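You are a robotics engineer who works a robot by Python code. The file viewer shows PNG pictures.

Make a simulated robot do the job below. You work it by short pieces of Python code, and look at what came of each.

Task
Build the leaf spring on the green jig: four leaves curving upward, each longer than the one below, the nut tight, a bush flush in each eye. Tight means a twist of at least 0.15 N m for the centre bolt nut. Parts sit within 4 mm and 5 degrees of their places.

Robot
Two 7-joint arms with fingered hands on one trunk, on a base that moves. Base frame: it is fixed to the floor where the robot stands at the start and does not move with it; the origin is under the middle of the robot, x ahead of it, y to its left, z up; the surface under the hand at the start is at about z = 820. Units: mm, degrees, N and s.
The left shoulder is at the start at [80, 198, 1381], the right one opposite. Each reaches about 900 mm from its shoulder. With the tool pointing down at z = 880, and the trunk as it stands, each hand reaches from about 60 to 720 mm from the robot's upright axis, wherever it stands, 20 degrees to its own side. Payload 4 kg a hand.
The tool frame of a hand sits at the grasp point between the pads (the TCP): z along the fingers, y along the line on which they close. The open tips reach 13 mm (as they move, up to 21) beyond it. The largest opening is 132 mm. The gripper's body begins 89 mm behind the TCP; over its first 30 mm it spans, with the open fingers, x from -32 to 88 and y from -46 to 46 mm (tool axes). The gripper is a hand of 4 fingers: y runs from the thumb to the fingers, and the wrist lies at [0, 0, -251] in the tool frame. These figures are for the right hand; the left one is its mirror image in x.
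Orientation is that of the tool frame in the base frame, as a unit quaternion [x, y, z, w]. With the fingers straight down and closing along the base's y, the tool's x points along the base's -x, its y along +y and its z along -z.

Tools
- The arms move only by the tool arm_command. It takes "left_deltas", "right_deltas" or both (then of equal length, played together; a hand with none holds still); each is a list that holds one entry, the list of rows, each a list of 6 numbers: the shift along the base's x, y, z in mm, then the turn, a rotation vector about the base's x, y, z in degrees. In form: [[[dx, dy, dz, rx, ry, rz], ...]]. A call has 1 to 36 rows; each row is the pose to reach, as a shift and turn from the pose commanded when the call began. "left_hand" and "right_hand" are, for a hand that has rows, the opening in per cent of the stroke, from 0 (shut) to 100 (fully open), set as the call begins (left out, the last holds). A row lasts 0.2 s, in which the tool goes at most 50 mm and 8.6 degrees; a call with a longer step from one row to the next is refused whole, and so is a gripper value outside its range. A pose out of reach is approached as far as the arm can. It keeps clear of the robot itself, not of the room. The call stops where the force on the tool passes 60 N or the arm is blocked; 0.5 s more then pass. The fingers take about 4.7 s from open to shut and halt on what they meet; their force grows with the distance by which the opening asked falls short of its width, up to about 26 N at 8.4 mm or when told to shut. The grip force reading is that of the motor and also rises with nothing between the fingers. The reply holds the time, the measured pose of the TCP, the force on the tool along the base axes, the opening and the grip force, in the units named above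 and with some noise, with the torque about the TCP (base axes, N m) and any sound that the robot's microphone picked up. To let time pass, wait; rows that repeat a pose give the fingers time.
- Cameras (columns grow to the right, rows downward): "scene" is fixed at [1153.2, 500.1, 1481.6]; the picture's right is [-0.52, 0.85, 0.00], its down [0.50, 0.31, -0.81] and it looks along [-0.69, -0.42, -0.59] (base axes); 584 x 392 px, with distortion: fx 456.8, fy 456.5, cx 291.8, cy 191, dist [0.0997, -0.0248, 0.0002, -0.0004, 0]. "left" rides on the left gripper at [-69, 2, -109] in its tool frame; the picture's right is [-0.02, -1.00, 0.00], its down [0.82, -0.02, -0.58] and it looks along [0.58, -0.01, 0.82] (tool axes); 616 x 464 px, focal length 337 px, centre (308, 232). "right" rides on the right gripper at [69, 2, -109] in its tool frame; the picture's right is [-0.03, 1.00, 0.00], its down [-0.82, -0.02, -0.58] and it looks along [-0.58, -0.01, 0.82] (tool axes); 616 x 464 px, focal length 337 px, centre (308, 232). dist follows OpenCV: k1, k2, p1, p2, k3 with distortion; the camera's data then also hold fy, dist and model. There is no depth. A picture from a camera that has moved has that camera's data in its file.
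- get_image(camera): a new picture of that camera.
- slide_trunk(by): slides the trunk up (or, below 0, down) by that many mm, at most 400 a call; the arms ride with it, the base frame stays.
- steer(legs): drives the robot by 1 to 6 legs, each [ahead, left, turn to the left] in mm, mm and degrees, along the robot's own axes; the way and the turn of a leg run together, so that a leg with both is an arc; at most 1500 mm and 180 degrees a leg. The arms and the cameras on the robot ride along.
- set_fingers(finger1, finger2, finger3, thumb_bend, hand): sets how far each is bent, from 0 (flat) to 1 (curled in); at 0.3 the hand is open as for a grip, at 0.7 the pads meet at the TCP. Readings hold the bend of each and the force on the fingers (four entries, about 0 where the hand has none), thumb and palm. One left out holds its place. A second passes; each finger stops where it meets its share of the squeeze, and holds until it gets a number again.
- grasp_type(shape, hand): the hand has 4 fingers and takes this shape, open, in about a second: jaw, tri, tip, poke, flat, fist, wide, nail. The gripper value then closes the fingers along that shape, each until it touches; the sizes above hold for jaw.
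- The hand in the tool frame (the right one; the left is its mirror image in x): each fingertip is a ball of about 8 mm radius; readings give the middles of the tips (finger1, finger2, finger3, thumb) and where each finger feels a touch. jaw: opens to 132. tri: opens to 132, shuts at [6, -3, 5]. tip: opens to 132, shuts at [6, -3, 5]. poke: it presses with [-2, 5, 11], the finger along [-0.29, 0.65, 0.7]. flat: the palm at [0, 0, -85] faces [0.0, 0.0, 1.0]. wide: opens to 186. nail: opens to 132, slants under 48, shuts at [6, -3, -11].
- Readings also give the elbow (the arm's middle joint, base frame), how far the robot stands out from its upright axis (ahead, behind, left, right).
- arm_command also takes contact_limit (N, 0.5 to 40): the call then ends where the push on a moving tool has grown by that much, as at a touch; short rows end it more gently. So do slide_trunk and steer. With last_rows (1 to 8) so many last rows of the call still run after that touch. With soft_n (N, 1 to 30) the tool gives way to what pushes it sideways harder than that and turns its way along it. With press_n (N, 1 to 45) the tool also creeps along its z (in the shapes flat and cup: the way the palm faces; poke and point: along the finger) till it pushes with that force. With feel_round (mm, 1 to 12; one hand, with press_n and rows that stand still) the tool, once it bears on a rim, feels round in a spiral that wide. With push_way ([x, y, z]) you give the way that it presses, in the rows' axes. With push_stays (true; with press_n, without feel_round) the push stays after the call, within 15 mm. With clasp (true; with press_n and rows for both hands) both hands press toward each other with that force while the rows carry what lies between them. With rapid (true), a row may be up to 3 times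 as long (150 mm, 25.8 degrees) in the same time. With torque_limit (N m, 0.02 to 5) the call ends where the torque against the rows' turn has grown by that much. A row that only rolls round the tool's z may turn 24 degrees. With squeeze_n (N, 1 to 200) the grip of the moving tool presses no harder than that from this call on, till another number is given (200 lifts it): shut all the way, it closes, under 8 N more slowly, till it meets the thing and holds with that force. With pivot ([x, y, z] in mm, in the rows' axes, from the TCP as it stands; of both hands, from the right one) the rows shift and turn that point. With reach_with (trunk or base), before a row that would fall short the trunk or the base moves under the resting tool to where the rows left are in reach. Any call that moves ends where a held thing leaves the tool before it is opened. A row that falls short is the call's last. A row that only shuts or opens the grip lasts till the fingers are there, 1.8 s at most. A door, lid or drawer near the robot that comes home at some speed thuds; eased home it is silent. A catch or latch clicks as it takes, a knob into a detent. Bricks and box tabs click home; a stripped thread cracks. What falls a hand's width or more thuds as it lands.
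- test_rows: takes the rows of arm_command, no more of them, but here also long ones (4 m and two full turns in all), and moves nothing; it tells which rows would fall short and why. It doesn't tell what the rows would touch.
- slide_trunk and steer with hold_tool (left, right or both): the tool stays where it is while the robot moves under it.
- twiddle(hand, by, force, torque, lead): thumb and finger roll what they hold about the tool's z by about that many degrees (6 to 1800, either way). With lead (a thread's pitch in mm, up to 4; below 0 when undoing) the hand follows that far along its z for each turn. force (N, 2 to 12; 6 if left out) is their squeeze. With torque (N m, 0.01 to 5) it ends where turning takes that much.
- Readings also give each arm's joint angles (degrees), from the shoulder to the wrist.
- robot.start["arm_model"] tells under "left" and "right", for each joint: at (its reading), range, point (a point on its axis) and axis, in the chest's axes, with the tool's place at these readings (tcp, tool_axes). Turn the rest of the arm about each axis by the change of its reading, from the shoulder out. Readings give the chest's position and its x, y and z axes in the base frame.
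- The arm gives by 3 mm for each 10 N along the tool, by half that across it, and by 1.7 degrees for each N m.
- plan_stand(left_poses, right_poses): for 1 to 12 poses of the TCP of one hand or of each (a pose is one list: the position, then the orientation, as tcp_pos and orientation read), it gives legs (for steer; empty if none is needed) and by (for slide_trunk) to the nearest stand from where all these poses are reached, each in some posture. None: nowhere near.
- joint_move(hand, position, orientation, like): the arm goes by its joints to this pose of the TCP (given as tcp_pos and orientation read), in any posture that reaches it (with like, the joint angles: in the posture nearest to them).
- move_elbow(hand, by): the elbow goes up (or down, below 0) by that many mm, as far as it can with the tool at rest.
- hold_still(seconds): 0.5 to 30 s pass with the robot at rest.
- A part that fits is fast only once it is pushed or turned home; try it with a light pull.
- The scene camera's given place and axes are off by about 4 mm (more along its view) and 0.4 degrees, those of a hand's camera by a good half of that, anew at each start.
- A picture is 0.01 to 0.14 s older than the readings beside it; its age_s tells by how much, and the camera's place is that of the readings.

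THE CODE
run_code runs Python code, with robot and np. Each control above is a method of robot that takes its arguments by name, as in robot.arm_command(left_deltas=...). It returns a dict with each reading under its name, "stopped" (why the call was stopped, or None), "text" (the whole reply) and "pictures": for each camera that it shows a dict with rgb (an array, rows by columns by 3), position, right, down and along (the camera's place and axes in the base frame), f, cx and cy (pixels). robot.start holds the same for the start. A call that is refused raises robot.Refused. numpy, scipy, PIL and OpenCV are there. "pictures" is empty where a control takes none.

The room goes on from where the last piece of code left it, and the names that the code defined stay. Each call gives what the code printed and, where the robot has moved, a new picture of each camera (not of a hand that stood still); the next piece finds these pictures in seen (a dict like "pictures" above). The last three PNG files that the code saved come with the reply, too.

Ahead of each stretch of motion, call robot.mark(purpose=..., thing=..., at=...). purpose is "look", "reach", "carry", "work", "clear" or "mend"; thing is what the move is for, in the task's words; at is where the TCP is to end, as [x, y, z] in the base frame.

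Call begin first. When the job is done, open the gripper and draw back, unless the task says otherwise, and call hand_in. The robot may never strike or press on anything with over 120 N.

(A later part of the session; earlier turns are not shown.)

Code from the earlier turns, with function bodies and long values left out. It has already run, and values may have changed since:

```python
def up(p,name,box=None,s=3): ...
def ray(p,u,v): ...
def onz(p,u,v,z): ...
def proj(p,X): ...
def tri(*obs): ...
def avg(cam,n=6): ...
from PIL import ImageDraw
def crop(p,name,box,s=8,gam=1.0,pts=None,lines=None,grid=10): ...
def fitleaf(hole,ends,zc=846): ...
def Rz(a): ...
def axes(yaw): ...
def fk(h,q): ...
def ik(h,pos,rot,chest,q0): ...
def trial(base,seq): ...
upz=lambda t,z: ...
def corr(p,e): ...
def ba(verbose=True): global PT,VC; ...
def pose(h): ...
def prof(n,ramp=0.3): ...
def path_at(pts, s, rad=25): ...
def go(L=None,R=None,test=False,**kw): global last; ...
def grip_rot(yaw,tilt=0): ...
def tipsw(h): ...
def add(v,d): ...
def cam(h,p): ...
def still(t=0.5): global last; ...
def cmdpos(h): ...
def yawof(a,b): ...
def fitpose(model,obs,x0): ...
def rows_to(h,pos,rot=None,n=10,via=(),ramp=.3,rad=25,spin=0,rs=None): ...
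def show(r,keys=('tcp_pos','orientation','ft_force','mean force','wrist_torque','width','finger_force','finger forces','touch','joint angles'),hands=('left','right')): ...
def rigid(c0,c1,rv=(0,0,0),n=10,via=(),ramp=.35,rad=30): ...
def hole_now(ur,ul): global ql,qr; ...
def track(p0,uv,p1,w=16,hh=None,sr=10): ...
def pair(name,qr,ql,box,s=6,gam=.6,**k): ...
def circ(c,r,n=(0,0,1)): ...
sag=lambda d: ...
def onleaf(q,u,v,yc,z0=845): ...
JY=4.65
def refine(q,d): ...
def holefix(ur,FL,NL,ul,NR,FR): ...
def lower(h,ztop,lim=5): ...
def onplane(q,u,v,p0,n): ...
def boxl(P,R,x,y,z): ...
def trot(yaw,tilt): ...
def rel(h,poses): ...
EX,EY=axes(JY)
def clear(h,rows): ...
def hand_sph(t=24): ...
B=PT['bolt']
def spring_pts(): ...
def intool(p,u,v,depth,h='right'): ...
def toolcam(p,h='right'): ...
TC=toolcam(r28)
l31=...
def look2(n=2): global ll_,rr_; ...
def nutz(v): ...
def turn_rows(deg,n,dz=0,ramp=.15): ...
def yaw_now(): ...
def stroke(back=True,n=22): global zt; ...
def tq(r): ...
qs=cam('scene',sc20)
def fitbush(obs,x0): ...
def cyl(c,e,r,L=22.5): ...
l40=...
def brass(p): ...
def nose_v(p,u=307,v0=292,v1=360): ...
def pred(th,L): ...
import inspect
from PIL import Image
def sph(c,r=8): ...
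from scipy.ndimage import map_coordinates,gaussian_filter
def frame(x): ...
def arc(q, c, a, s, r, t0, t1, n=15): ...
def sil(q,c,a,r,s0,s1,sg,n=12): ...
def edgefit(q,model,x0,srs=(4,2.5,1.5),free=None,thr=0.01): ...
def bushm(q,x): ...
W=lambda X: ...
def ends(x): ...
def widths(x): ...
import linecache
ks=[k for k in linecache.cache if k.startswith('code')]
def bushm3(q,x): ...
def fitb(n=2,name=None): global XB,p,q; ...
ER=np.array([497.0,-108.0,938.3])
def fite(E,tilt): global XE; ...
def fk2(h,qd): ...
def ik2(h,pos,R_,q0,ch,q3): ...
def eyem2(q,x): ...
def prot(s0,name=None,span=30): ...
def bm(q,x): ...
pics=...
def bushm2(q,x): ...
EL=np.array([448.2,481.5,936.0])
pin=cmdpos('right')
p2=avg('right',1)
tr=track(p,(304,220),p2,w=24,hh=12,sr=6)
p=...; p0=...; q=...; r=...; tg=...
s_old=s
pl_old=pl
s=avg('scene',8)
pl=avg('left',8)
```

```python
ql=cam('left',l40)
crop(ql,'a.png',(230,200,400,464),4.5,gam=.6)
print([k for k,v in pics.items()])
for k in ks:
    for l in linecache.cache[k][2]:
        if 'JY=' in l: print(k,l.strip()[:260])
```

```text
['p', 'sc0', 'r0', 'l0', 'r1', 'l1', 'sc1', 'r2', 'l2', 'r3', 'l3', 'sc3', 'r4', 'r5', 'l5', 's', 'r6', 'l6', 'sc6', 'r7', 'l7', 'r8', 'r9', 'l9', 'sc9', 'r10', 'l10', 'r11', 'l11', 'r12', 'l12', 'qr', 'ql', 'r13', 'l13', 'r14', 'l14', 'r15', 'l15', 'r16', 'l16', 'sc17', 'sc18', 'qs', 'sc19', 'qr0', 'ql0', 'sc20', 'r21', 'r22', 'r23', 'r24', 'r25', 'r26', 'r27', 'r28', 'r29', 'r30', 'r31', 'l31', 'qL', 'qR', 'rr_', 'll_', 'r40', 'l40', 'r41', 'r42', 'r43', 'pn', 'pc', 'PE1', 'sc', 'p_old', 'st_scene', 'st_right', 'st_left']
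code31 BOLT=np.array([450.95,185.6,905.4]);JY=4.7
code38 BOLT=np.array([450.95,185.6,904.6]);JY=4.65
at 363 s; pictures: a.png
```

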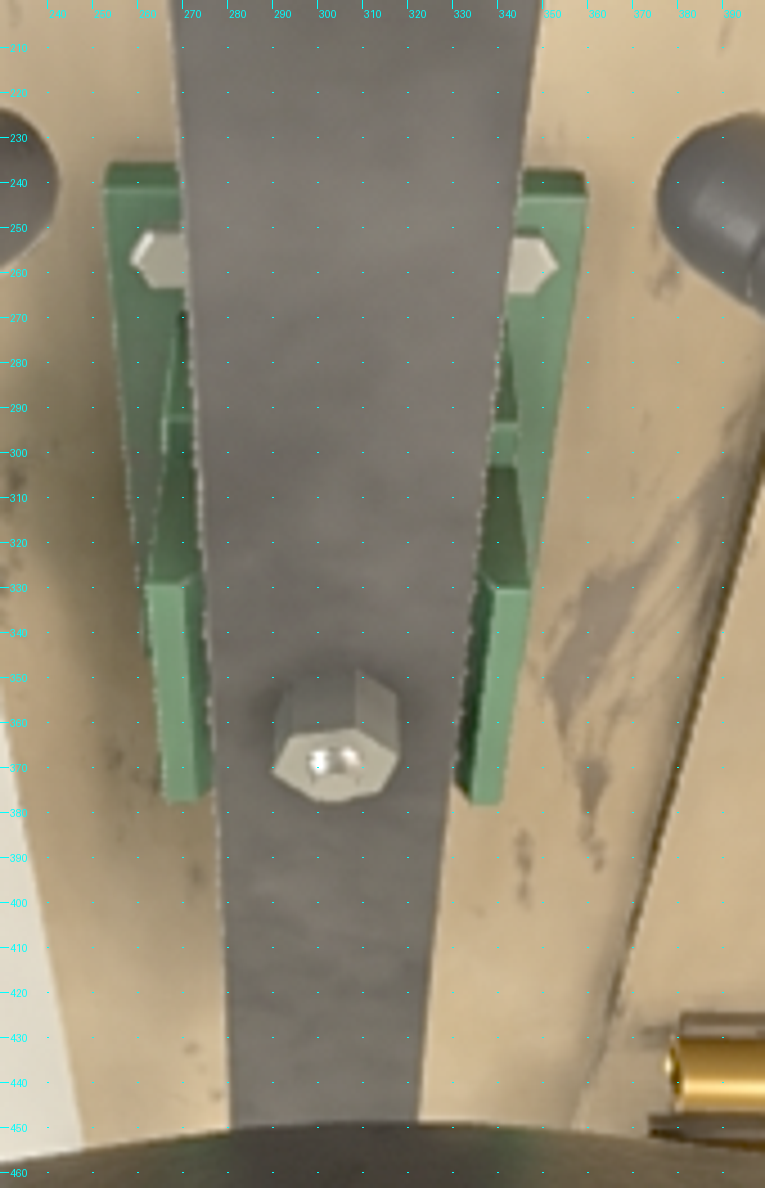

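```python
def edge_pts(q,a,b,w=2.5):
    img=np.sqrt(q['rgb'].astype(float)/255);o=[]
    for v in range(a[1],b[1]):
        u0=a[0]+(b[0]-a[0])*(v-a[1])/(b[1]-a[1]);us=u0+np.arange(-w-1,w+1.01,.05)
        V=np.stack([map_coordinates(img[v,:,k],[us],order=3) for k in range(3)],-1);G=np.linalg.norm(V[30:-10]-V[10:-30],axis=-1);o.append((us[20:-20][G.argmax()],v))
    return np.array(o)
def yawline(q,uv,zf):
    P_=[]
    for u,v in uv:
        X=onz(q,u,v,zf(0))
        for _ in range(6): X=onz(q,u,v,zf((X-B)@EY))
        P_.append([(X-B)@EX,(X-B)@EY])
    P_=np.array(P_);k=np.polyfit(P_[:,1],P_[:,0],1);return round(JY-np.degrees(k[0]),2),round(k[1],2),P_[[0,-1],1].round(),round(np.std(P_[:,0]-np.polyval(k,P_[:,1])),2)
zl=lambda y:888+ (y/296)**2*40
for nm,a,b,zf in [('leafL',(268,215),(280,445),zl),('leafR',(347.5,215),(322.5,445),zl),('plateL',(252.8,245),(259.8,320),lambda y:828),('plateR',(359.6,246),(349,322),lambda y:828),('cheekL',(263.5,348),(265.8,375),lambda y:894),('cheekR',(345,346),(340.7,375),lambda y:894)]:
    print(nm,yawline(ql,edge_pts(ql,a,b),zf))
```

```text
leafL (np.float64(4.67), np.float64(-22.07), array([ 140., -134.]), np.float64(0.51))
leafR (np.float64(4.55), np.float64(21.85), array([ 141., -133.]), np.float64(0.52))
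plateL (np.float64(3.72), np.float64(-44.87), array([ 66., -26.]), np.float64(0.45))
plateR (np.float64(4.28), np.float64(44.69), array([ 67., -27.]), np.float64(0.46))
cheekL (np.float64(4.7), np.float64(-30.91), array([ 20., -15.]), np.float64(0.18))
cheekR (np.float64(4.26), np.float64(30.41), array([ 23., -13.]), np.float64(0.17))
at 363 s; pictures: none, as the robot has not moved
```

```python
e=edge_pts(ql,(359.6,246),(349,322));print(np.round(e[:,0]-np.linspace(359.6,349,len(e)),1))
e=edge_pts(ql,(252.8,245),(259.8,320));print(np.round(e[:,0]-np.linspace(252.8,259.8,len(e)),1))
J0=np.r_[B[:2],828];cor=np.array([J0+a*45*EX+b*70*EY for a in(-1,1) for b in(-1,1)])
tiles=[];names=[]
for k in pics:
    v=globals().get(k)
    if not isinstance(v,dict) or k[0] not in 'rl' or not k[1:].isdigit(): continue
    qq=cam('right' if k[0]=='r' else 'left',v);uv=proj(qq,cor);ins=((cor-qq['position'])@qq['along']>0)&(uv[:,0]>0)&(uv[:,0]<616)&(uv[:,1]>0)&(uv[:,1]<450)
    if ins.sum()>=2:
        im=Image.fromarray(v['rgb']).resize((308,232));ImageDraw.Draw(im).text((4,4),k,fill='red');tiles.append(np.array(im));names.append(k)
print(names)
while len(tiles)%5: tiles.append(tiles[0]*0)
Image.fromarray(np.vstack([np.hstack(tiles[i:i+5]) for i in range(0,len(tiles),5)])).save('a.png')
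```

```text
[ 0.4  0.3  0.3  0.4  0.6  0.7  0.8  0.9  0.7  0.3  0.4  0.6  0.7  0.8  0.9  0.9  0.4  0.4  0.6  0.6  0.8  0.9  0.8  0.4  0.3  0.4  0.5  0.7  0.7
  0.2  0.2  0.3  0.5  0.6  0.7  0.6  0.1  0.1  0.3  0.5  0.6  0.7  0.7  0.5  0.3  0.3  0.4  0.5  0.6  0.4  0.3  0.2  0.3  0.4  0.6  0.7  0.2  0.3
  0.2  0.3  0.4  0.5  0.7  0.7  0.7  0.6  0.4  0.4  0.5  0.6  0.6  0.5  0.4  0.3 -2.4 -2.4]
[-0.1  0.  -0.   0.1  0.2  0.2  0.1 -0.  -0.  -0.  -0.  -0.1  0.2  0.4  0.4  0.3  0.3  0.2  0.1  0.   0.   0.2  0.3  0.5  0.5  0.4  0.4  0.3  0.2
  0.1  0.1 -0.  -0.   0.   0.2  0.5  0.5  0.3  0.3  0.2  0.1  0.1  0.6 -1.5 -1.4  0.4  0.4 -0.9 -1.   0.2 -1.2 -1.3 -1.3 -1.4 -1.5 -1.5 -1.6 -0.9
 -0.9 -1.  -1.1 -1.2 -1.3 -1.4 -1.4 -1.6 -1.6 -1.7 -1.  -0.9 -1.1 -1.1 -1.2 -1.3 -0.1]
['r0', 'l0', 'l1', 'l2', 'l3', 'l5', 'l6', 'l7', 'l9', 'r12', 'l12', 'r13', 'l13', 'r14', 'l14', 'r15', 'r26', 'r27', 'r28', 'r29', 'r30', 'r31', 'l31', 'l40']
at 363 s; pictures: a.png
```

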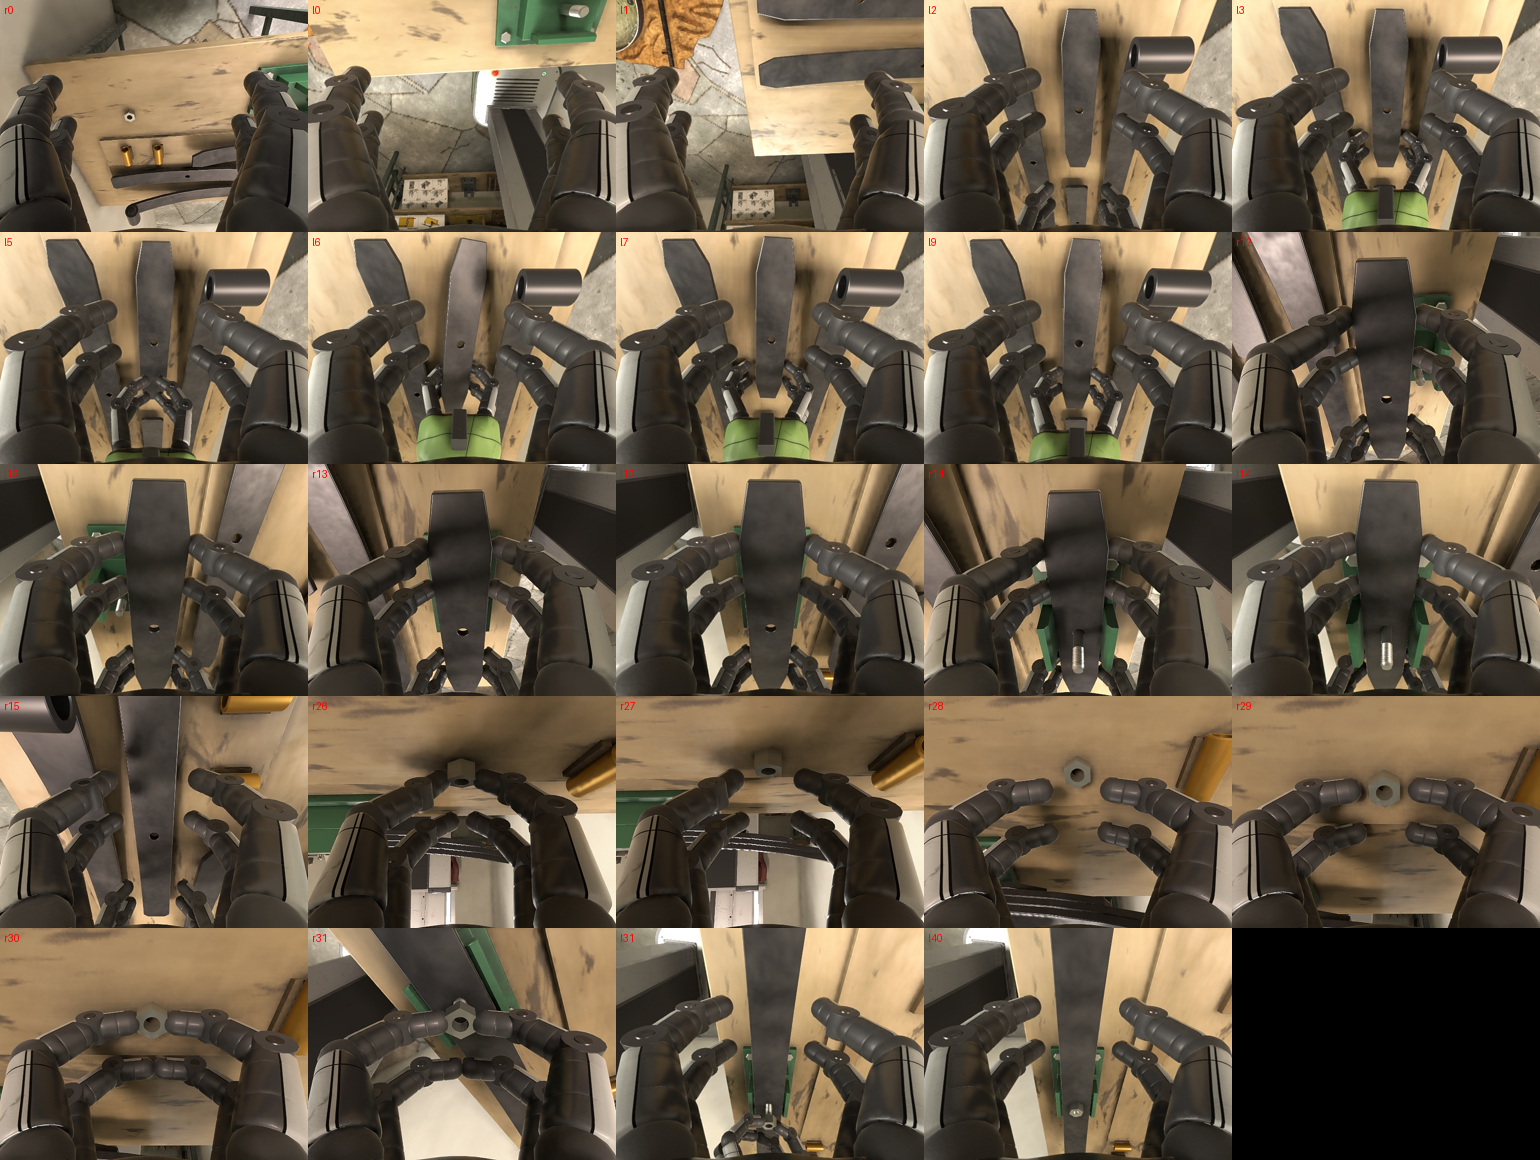

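```python
def green_edge(q,a,b,w=4):
    im=q['rgb'].astype(float);g=im[...,1]-im[...,0];o=[]
    for v in range(a[1],b[1]):
        u0=a[0]+(b[0]-a[0])*(v-a[1])/(b[1]-a[1]);us=u0+np.arange(-w,w+.01,.05);y=map_coordinates(g[v],[us],order=1)
        lo,hi=y[:15].mean(),y[-15:].mean();o.append((us[-1]-((y-lo)/(hi-lo)).mean()*2*w,v))
    return np.array(o)
for qq in (ql,cam('left',l31)):
    print(yawline(qq,edge_pts(qq,(359.9,246),(349.8,318),1.2),lambda y:828),yawline(qq,green_edge(qq,(359.9,246),(351.6,305),3),lambda y:828),yawline(qq,green_edge(qq,(252.9,245),(259,310),3),lambda y:828),yawline(qq,edge_pts(qq,(252.9,245),(256.8,286),1),lambda y:828))
    print(yawline(qq,edge_pts(qq,(268,215),(275.8,335),1.5),zl),yawline(qq,edge_pts(qq,(347.5,215),(333.7,335),1.5),zl))
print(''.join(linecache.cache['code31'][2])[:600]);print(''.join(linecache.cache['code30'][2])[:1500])
```

```text
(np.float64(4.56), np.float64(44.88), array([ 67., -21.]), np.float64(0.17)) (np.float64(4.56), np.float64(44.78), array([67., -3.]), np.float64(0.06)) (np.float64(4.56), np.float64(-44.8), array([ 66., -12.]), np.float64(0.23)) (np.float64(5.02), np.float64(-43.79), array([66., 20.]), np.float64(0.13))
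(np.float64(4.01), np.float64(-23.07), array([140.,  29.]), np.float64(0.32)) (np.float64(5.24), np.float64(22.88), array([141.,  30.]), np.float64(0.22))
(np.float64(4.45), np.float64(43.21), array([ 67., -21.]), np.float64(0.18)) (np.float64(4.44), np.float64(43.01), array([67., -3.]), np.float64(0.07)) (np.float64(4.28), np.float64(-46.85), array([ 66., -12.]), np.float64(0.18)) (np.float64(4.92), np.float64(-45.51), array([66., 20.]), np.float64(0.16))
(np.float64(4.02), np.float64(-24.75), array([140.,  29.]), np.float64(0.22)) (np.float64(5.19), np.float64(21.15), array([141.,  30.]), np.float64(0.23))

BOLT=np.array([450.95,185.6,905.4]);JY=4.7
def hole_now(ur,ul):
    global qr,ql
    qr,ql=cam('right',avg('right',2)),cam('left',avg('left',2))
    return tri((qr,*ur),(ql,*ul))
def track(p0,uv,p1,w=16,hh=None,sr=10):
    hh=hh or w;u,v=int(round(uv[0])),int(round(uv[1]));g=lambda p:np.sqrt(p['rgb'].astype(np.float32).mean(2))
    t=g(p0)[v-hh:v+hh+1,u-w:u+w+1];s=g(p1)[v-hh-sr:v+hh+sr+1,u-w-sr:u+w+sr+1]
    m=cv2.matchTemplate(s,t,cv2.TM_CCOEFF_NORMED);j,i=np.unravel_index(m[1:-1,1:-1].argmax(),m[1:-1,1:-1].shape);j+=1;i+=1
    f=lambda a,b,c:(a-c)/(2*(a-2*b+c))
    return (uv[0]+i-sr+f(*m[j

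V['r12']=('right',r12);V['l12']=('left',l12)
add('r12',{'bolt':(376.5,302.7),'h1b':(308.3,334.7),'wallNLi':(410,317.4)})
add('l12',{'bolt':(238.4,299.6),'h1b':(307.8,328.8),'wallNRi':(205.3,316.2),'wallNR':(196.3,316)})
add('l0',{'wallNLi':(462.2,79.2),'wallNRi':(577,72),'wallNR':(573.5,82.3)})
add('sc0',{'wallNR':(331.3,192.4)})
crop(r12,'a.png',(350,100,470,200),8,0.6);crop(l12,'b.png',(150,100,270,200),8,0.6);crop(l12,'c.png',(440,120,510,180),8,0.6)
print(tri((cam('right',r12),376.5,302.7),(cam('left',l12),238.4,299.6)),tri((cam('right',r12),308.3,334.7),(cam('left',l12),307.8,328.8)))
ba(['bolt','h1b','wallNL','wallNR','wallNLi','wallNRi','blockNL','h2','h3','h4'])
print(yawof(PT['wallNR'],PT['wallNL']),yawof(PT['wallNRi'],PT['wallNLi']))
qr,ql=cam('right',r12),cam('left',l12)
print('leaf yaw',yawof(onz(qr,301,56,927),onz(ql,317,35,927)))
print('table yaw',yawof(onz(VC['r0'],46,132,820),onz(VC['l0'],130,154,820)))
at 363 s; pictures: none, as the robot has not moved
```

```python
r=go(R=[[*(-1.0*EX),0,0,0],[*(-1.8*EX),0,0,0],[*(-2.2*EX),0,0,0]]);show(r,hands=['right'])
p=avg('right',4);q=dict(TC);q['rgb']=p['rgb'];off,gap=fite(EL,-1.8);print(prot(0.3));crop(q,'a.png',(260,265,355,335),11,gam=.6)
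pl=avg('left',6);print('left eye',track(pl_old,(315,355),pl,w=8,hh=10,sr=6),'jig',track(pl_old,(299,394),pl,w=6,hh=9,sr=4));crop(pl,'b.png',(295,335,385,400),12,gam=.7)
```

```text
t 364.3 stopped: None
  right {'tcp_pos': [474.3, 481.6, 927.5], 'orientation': [0.999, 0.04, 0.015, 0.0], 'ft_force': [-0.6, 0.4, -0.1], 'wrist_torque': [0.0, -0.01, -0.02], 'width': 0.0, 'finger_force': 3.2, 'finger forces': [0.1, 0.0, 0.0, 0.0, 0.0, 0.0], 'joint angles': [-62.0, 35.7, 16.8, 39.8, 142.2, 111.3, -68.9]}
   stops so far 3
eye (array([-28.19,  -1.57,  -9.92,  -0.26,  -1.54,  16.05,   9.9 ]), 0.15, 71, 74) [444.75 482.23 935.75]
gap -14.791356051255207 off (tool) [-0.03 -1.11  1.01]
(array([1.1]), 0.11, 35, 40)
left eye ((np.float64(311.3190325498581), np.float64(354.964675206691)), np.float32(0.97466403)) jig ((np.float64(298.95402367785573), np.float64(394.0965580120683)), np.float32(0.99002856))
at 364 s; pictures: scene, a.png, b.png
```

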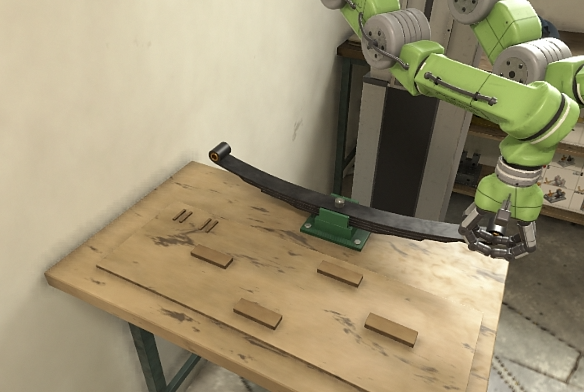

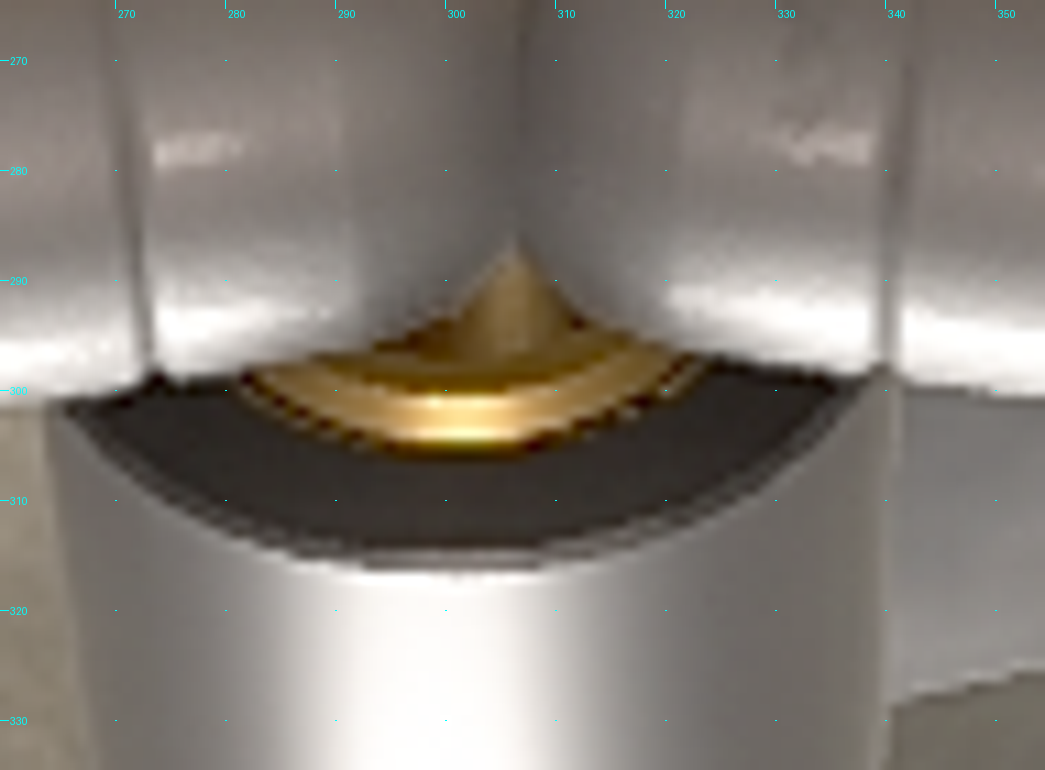

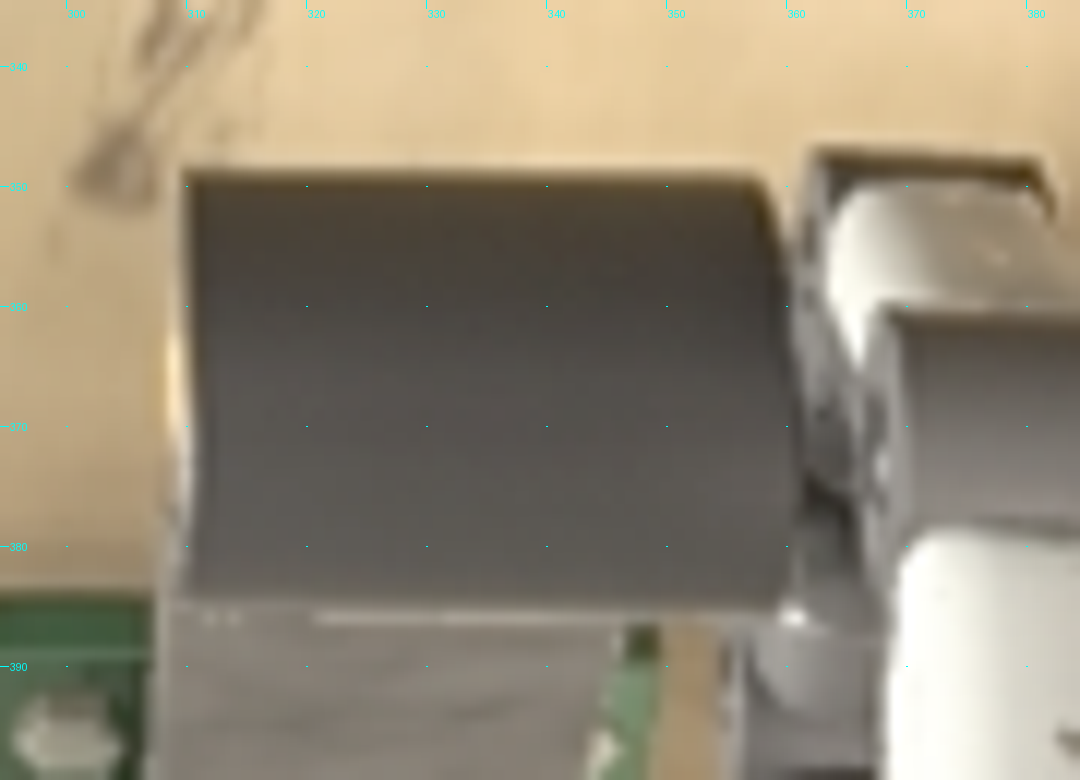

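```python
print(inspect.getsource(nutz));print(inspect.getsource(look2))
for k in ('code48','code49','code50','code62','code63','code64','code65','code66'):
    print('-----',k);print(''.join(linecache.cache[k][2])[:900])
crop(ql,'a.png',(265,325,345,395),13,gam=.7)
s=avg('scene',10);crop(s,'b.png',(315,185,365,235),20,gam=.7)
crop(rr_,'c.png',(200,150,420,360),4.5,gam=.6)
```

```text
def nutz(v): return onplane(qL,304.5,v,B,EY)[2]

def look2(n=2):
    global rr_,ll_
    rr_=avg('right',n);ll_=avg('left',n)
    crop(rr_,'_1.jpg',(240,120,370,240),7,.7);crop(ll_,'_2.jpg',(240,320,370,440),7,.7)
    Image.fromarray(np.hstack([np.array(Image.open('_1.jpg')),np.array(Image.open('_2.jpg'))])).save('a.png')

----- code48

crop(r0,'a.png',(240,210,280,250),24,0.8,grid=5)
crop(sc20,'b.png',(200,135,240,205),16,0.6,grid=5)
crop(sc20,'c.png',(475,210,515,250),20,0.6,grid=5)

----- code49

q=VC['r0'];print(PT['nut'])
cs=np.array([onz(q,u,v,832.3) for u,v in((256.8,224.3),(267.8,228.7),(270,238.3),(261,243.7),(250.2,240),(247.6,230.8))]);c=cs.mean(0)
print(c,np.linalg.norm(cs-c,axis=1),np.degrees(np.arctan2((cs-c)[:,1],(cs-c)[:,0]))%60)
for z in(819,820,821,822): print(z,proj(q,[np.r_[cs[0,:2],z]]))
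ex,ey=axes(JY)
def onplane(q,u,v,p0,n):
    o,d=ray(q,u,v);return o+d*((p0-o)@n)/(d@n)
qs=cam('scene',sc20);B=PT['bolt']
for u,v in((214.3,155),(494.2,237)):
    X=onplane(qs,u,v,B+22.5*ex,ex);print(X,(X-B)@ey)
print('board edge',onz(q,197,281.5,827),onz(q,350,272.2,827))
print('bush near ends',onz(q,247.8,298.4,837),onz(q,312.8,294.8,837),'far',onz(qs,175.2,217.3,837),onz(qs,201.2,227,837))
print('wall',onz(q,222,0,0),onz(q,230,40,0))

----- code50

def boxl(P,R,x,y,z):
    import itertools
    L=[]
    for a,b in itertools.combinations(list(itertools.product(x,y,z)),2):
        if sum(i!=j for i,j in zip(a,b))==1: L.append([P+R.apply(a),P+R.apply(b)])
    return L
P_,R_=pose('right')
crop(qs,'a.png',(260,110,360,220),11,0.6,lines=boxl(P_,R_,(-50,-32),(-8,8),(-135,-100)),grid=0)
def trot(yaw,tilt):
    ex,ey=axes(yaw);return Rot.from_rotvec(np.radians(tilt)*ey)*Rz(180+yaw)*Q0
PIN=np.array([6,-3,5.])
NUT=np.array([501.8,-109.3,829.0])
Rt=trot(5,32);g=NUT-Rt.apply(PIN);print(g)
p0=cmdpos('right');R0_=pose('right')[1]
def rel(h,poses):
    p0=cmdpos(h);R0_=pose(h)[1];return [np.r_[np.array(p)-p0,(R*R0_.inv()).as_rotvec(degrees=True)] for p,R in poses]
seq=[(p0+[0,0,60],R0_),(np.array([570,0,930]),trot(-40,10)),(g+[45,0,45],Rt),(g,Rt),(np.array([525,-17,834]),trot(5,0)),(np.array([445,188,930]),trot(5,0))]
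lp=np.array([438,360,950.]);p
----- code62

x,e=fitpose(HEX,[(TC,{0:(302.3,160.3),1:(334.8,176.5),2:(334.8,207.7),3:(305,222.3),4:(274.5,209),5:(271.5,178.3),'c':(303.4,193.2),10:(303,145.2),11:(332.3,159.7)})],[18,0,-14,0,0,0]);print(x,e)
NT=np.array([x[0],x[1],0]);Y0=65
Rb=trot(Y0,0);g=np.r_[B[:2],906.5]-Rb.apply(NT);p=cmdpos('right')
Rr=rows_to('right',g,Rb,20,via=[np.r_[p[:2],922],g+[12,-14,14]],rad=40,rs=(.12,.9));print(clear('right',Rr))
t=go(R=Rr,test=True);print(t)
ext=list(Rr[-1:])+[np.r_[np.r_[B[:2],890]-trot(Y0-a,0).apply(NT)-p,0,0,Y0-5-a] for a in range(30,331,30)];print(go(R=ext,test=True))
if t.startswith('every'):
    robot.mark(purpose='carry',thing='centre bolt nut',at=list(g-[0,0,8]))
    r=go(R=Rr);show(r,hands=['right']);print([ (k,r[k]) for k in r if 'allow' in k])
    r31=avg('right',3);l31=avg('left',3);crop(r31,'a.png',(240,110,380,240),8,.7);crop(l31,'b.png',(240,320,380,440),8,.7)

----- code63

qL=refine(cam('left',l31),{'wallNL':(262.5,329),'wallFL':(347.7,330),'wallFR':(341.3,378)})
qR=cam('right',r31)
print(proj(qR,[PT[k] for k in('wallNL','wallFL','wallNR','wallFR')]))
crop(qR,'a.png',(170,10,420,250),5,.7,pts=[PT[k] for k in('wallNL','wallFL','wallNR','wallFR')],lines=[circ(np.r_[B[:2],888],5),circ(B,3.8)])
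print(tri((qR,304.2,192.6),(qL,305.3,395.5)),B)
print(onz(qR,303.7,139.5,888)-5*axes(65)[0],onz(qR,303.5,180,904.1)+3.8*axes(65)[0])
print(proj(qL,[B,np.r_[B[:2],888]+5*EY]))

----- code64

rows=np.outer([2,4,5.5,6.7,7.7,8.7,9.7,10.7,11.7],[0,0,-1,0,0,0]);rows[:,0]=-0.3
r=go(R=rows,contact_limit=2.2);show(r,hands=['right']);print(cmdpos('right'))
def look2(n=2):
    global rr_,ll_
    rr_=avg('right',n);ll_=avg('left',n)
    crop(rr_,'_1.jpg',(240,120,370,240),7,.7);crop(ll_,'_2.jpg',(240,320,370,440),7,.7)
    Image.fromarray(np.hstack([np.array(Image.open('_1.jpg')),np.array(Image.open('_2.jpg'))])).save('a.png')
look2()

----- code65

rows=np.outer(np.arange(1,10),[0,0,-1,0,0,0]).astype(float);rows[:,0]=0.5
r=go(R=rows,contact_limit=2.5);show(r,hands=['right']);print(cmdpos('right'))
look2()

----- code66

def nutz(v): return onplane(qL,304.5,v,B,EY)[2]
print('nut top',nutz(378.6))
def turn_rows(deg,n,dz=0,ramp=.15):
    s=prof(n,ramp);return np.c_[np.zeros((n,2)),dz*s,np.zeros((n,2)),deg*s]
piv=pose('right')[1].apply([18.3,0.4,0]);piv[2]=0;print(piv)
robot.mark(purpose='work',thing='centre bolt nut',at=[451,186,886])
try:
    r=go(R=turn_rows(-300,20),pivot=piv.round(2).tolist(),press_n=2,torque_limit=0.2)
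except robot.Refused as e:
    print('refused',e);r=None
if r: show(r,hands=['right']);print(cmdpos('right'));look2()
at 364 s; pictures: a.png, b.png, c.png
```

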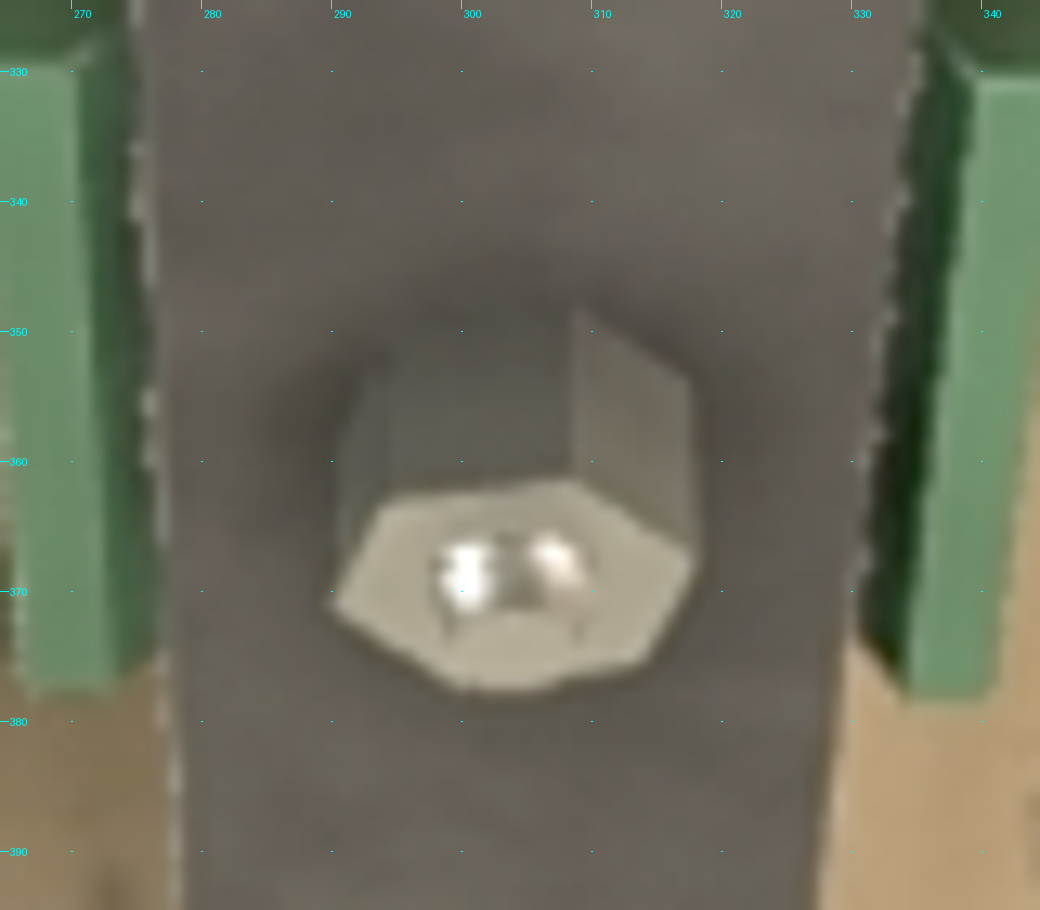

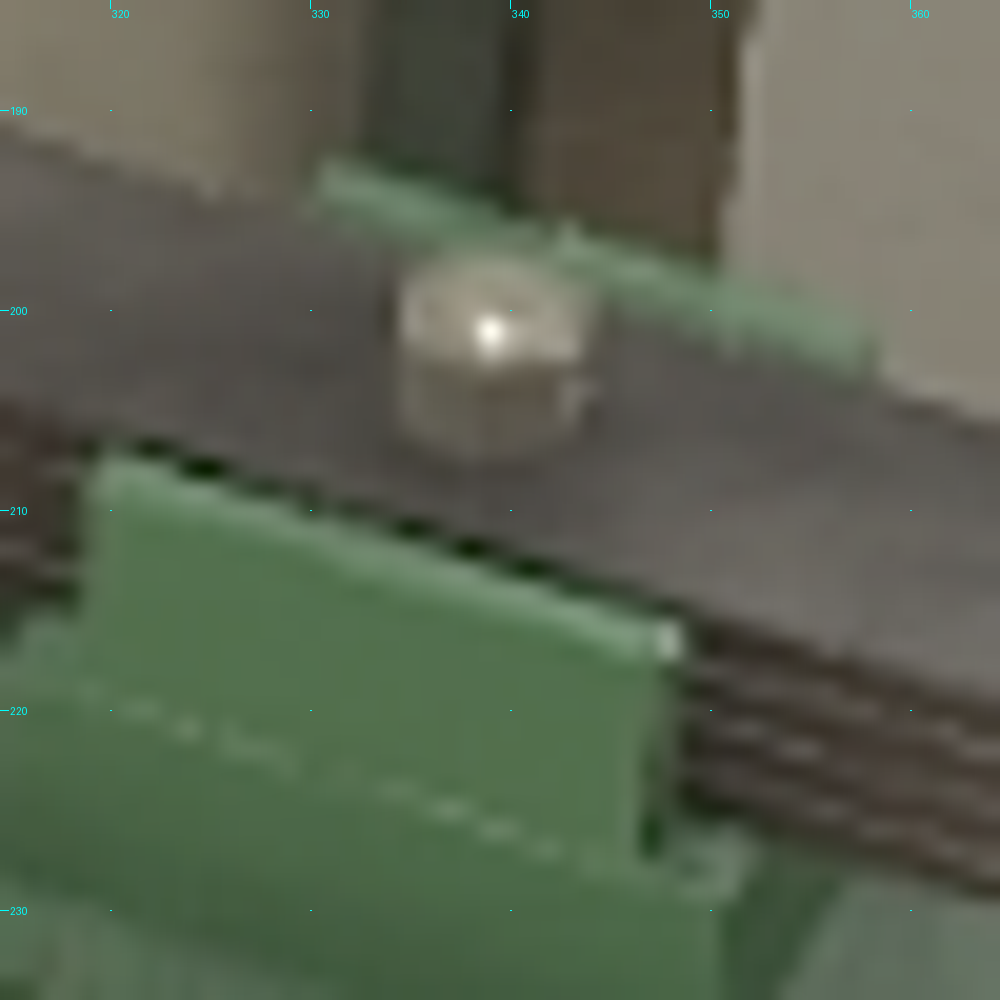

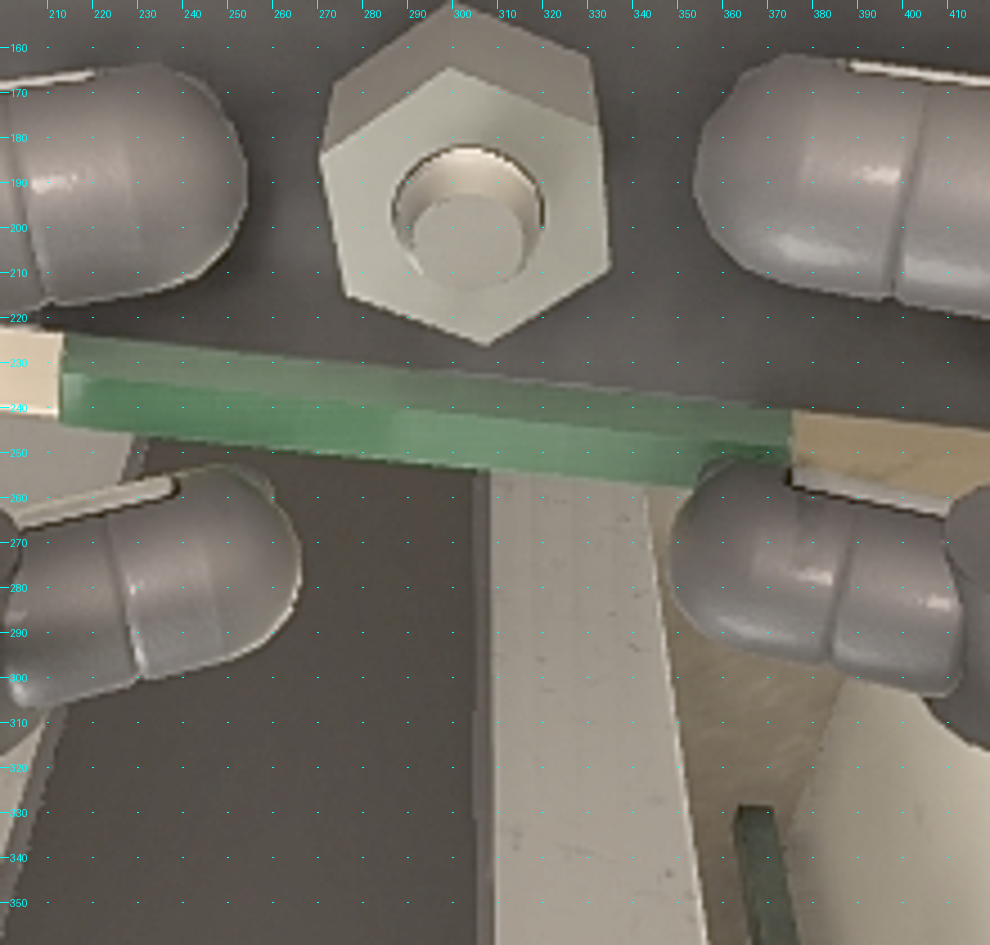

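```python
p0=cmdpos('right');tg=p0-19*EX+1.8*EY
robot.mark(purpose='mend',thing='top leaf, by its left eye',at=(tg+3.5*EX).round(1).tolist())
r=go(R=[[*(1.5*EX+1.0*EY),0,0,0],[*(2*EX+1.8*EY),0,0,0],[*(2*EX+1.8*EY),0,0,0]],right_hand=33);show(r,hands=['right']);print(r['right_fingertips'])
if r['right_width']<41:
    r=still(.5);print(r['right_width'],r['right_fingertips'])
ft=np.array(r['right_fingertips'])
if r['right_width']>40 and ft[1:3,2].max()<-7:
    r=go(R=rows_to('right',tg,None,n=5),contact_limit=3);show(r,hands=['right'])
p=avg('right',3);q=dict(TC);q['rgb']=p['rgb'];crop(q,'a.png',(210,210,400,400),5.5,gam=.6)
pl=avg('left',4);print('left eye',track(pl_old,(315,355),pl,w=8,hh=10,sr=7),'jig',track(pl_old,(299,394),pl,w=6,hh=9,sr=4));crop(pl,'b.png',(295,325,385,400),10,gam=.7)
crop(l31,'c.png',(265,325,345,395),11,gam=.7)
```

```text
t 365.4 stopped: None
  right {'tcp_pos': [473.6, 483.7, 927.1], 'orientation': [0.999, 0.04, 0.015, 0.0], 'ft_force': [-0.7, 0.2, -0.3], 'wrist_torque': [0.03, 0.02, 0.02], 'width': 48.1, 'finger_force': 0.1, 'finger forces': [0.0, 0.0, 0.0, 0.0, 0.0, 0.1], 'joint angles': [-62.0, 36.9, 15.9, 38.9, 142.7, 110.4, -68.4]}
   stops so far 3
[[17.7, 31.1, -10.2], [-17.4, 30.9, -10.2], [-17.8, -32.4, -10.0], [17.3, -31.1, -10.2]]
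t 367.1 stopped: None
  right {'tcp_pos': [454.0, 484.2, 927.3], 'orientation': [0.999, 0.04, 0.015, 0.0], 'ft_force': [0.4, 0.1, -0.2], 'wrist_torque': [-0.01, 0.02, -0.01], 'width': 42.8, 'finger_force': 0.0, 'finger forces': [0.0, 0.1, 0.0, 0.0, 0.0, 0.1], 'joint angles': [-63.8, 32.7, 19.0, 42.3, 141.0, 113.6, -68.3]}
   stops so far 3
left eye ((np.float64(310.9928420577198), np.float64(355.0527019686997)), np.float32(0.9809975)) jig ((np.float64(298.9843223653734), np.float64(394.01813536696136)), np.float32(0.9876169))
at 367 s; pictures: scene, right, a.png, b.png, c.png
```

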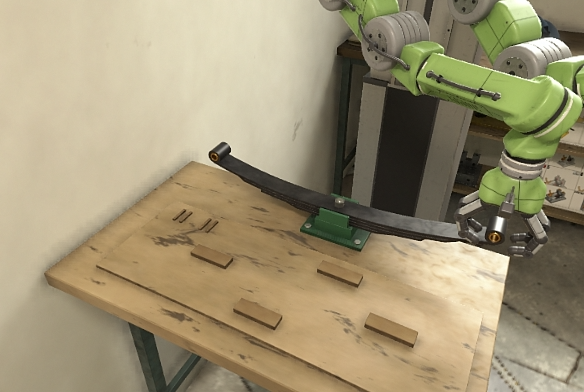

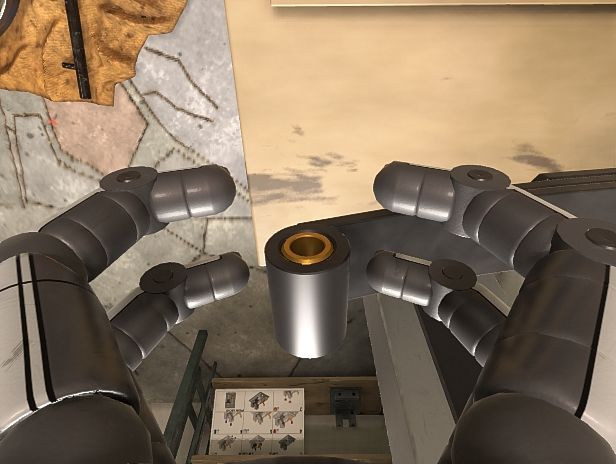

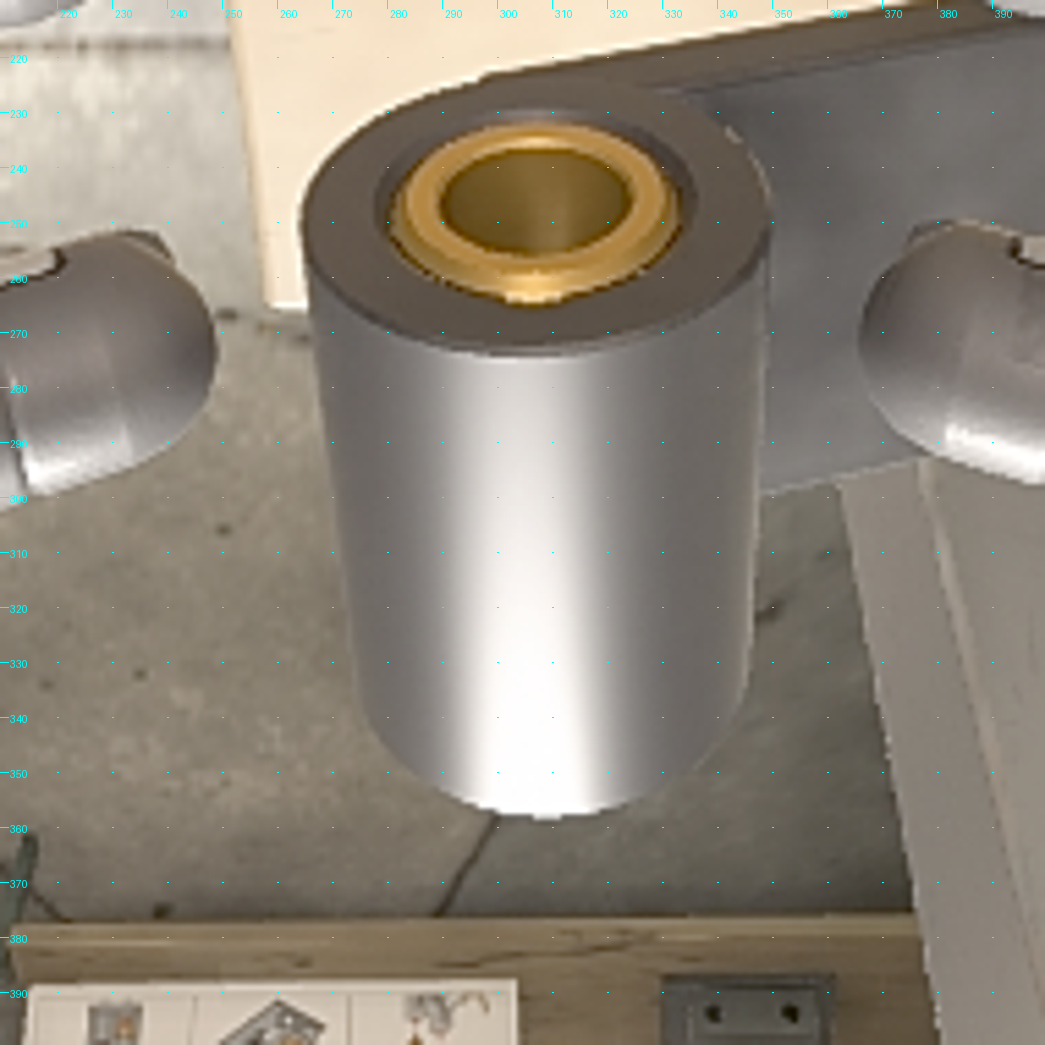

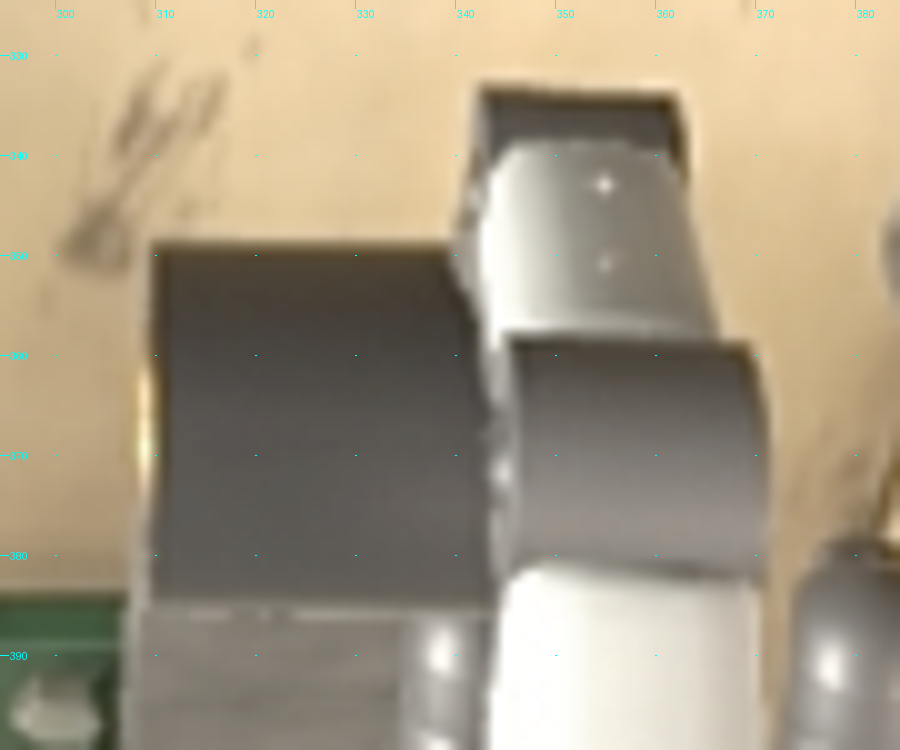

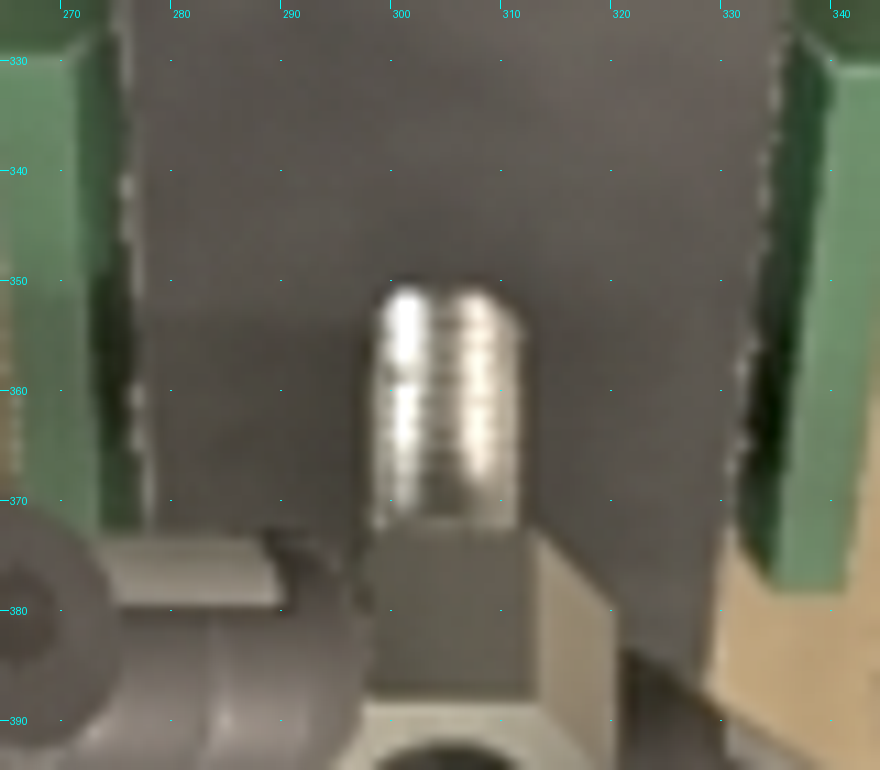

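```python
def eyeu():
    global pl
    pl=avg('left',3);e=track(pl_old,(315,355),pl,w=8,hh=10,sr=8)[0];j=track(pl_old,(299,394),pl,w=6,hh=9,sr=4)[0];d=(e[0]-315-(j[0]-299))/1.12;print('eye offset',round(d,2),'dv',round(e[1]-355-(j[1]-394),2));return d
r=go(R=[[0]*6],right_hand=0,squeeze_n=14);show(r,hands=['right']);d=eyeu()
if min(r['right_finger forces'][1:3])>1.2:
    m=0.3-d+0.4
    r=go(R=[[*(k*m*EX),0,0,0] for k in(.2,.5,.8,1,1)]);show(r,hands=['right']);d=eyeu()
p=avg('right',3);crop(p,'a.png',(210,190,400,400),5,gam=.6)
```

```text
t 372.2 stopped: None
  right {'tcp_pos': [454.1, 484.2, 927.2], 'orientation': [0.999, 0.04, 0.015, 0.0], 'ft_force': [-0.4, -0.3, 0.9], 'mean force': [-0.09, -0.05, 0.03], 'wrist_torque': [-0.02, -0.03, 0.02], 'width': 11.0, 'finger_force': 3.1, 'finger forces': [0.0, 2.2, 2.3, 0.0, 0.1, 0.0], 'touch': [None, [-18.6, 15.6, -10.1], [-18.1, -14.8, -9.2], None], 'joint angles': [-63.8, 32.7, 19.0, 42.3, 141.0, 113.6, -68.3]}
   stops so far 3
eye offset -3.54 dv 0.02
t 373.7 stopped: None
  right {'tcp_pos': [458.0, 483.9, 928.5], 'orientation': [0.999, 0.04, 0.015, 0.0], 'ft_force': [-1.2, 1.5, 0.5], 'wrist_torque': [-0.03, 0.02, -0.01], 'width': 11.0, 'finger_force': 3.3, 'finger forces': [0.0, 2.0, 2.9, 0.0, 0.1, 0.1], 'touch': [None, [-20.0, 15.5, -9.6], [-18.5, -16.4, -9.2], None], 'joint angles': [-63.4, 33.5, 18.4, 41.6, 141.4, 113.0, -68.4]}
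   stops so far 3
eye offset -3.22 dv -0.15
at 374 s; pictures: scene, right, a.png
```

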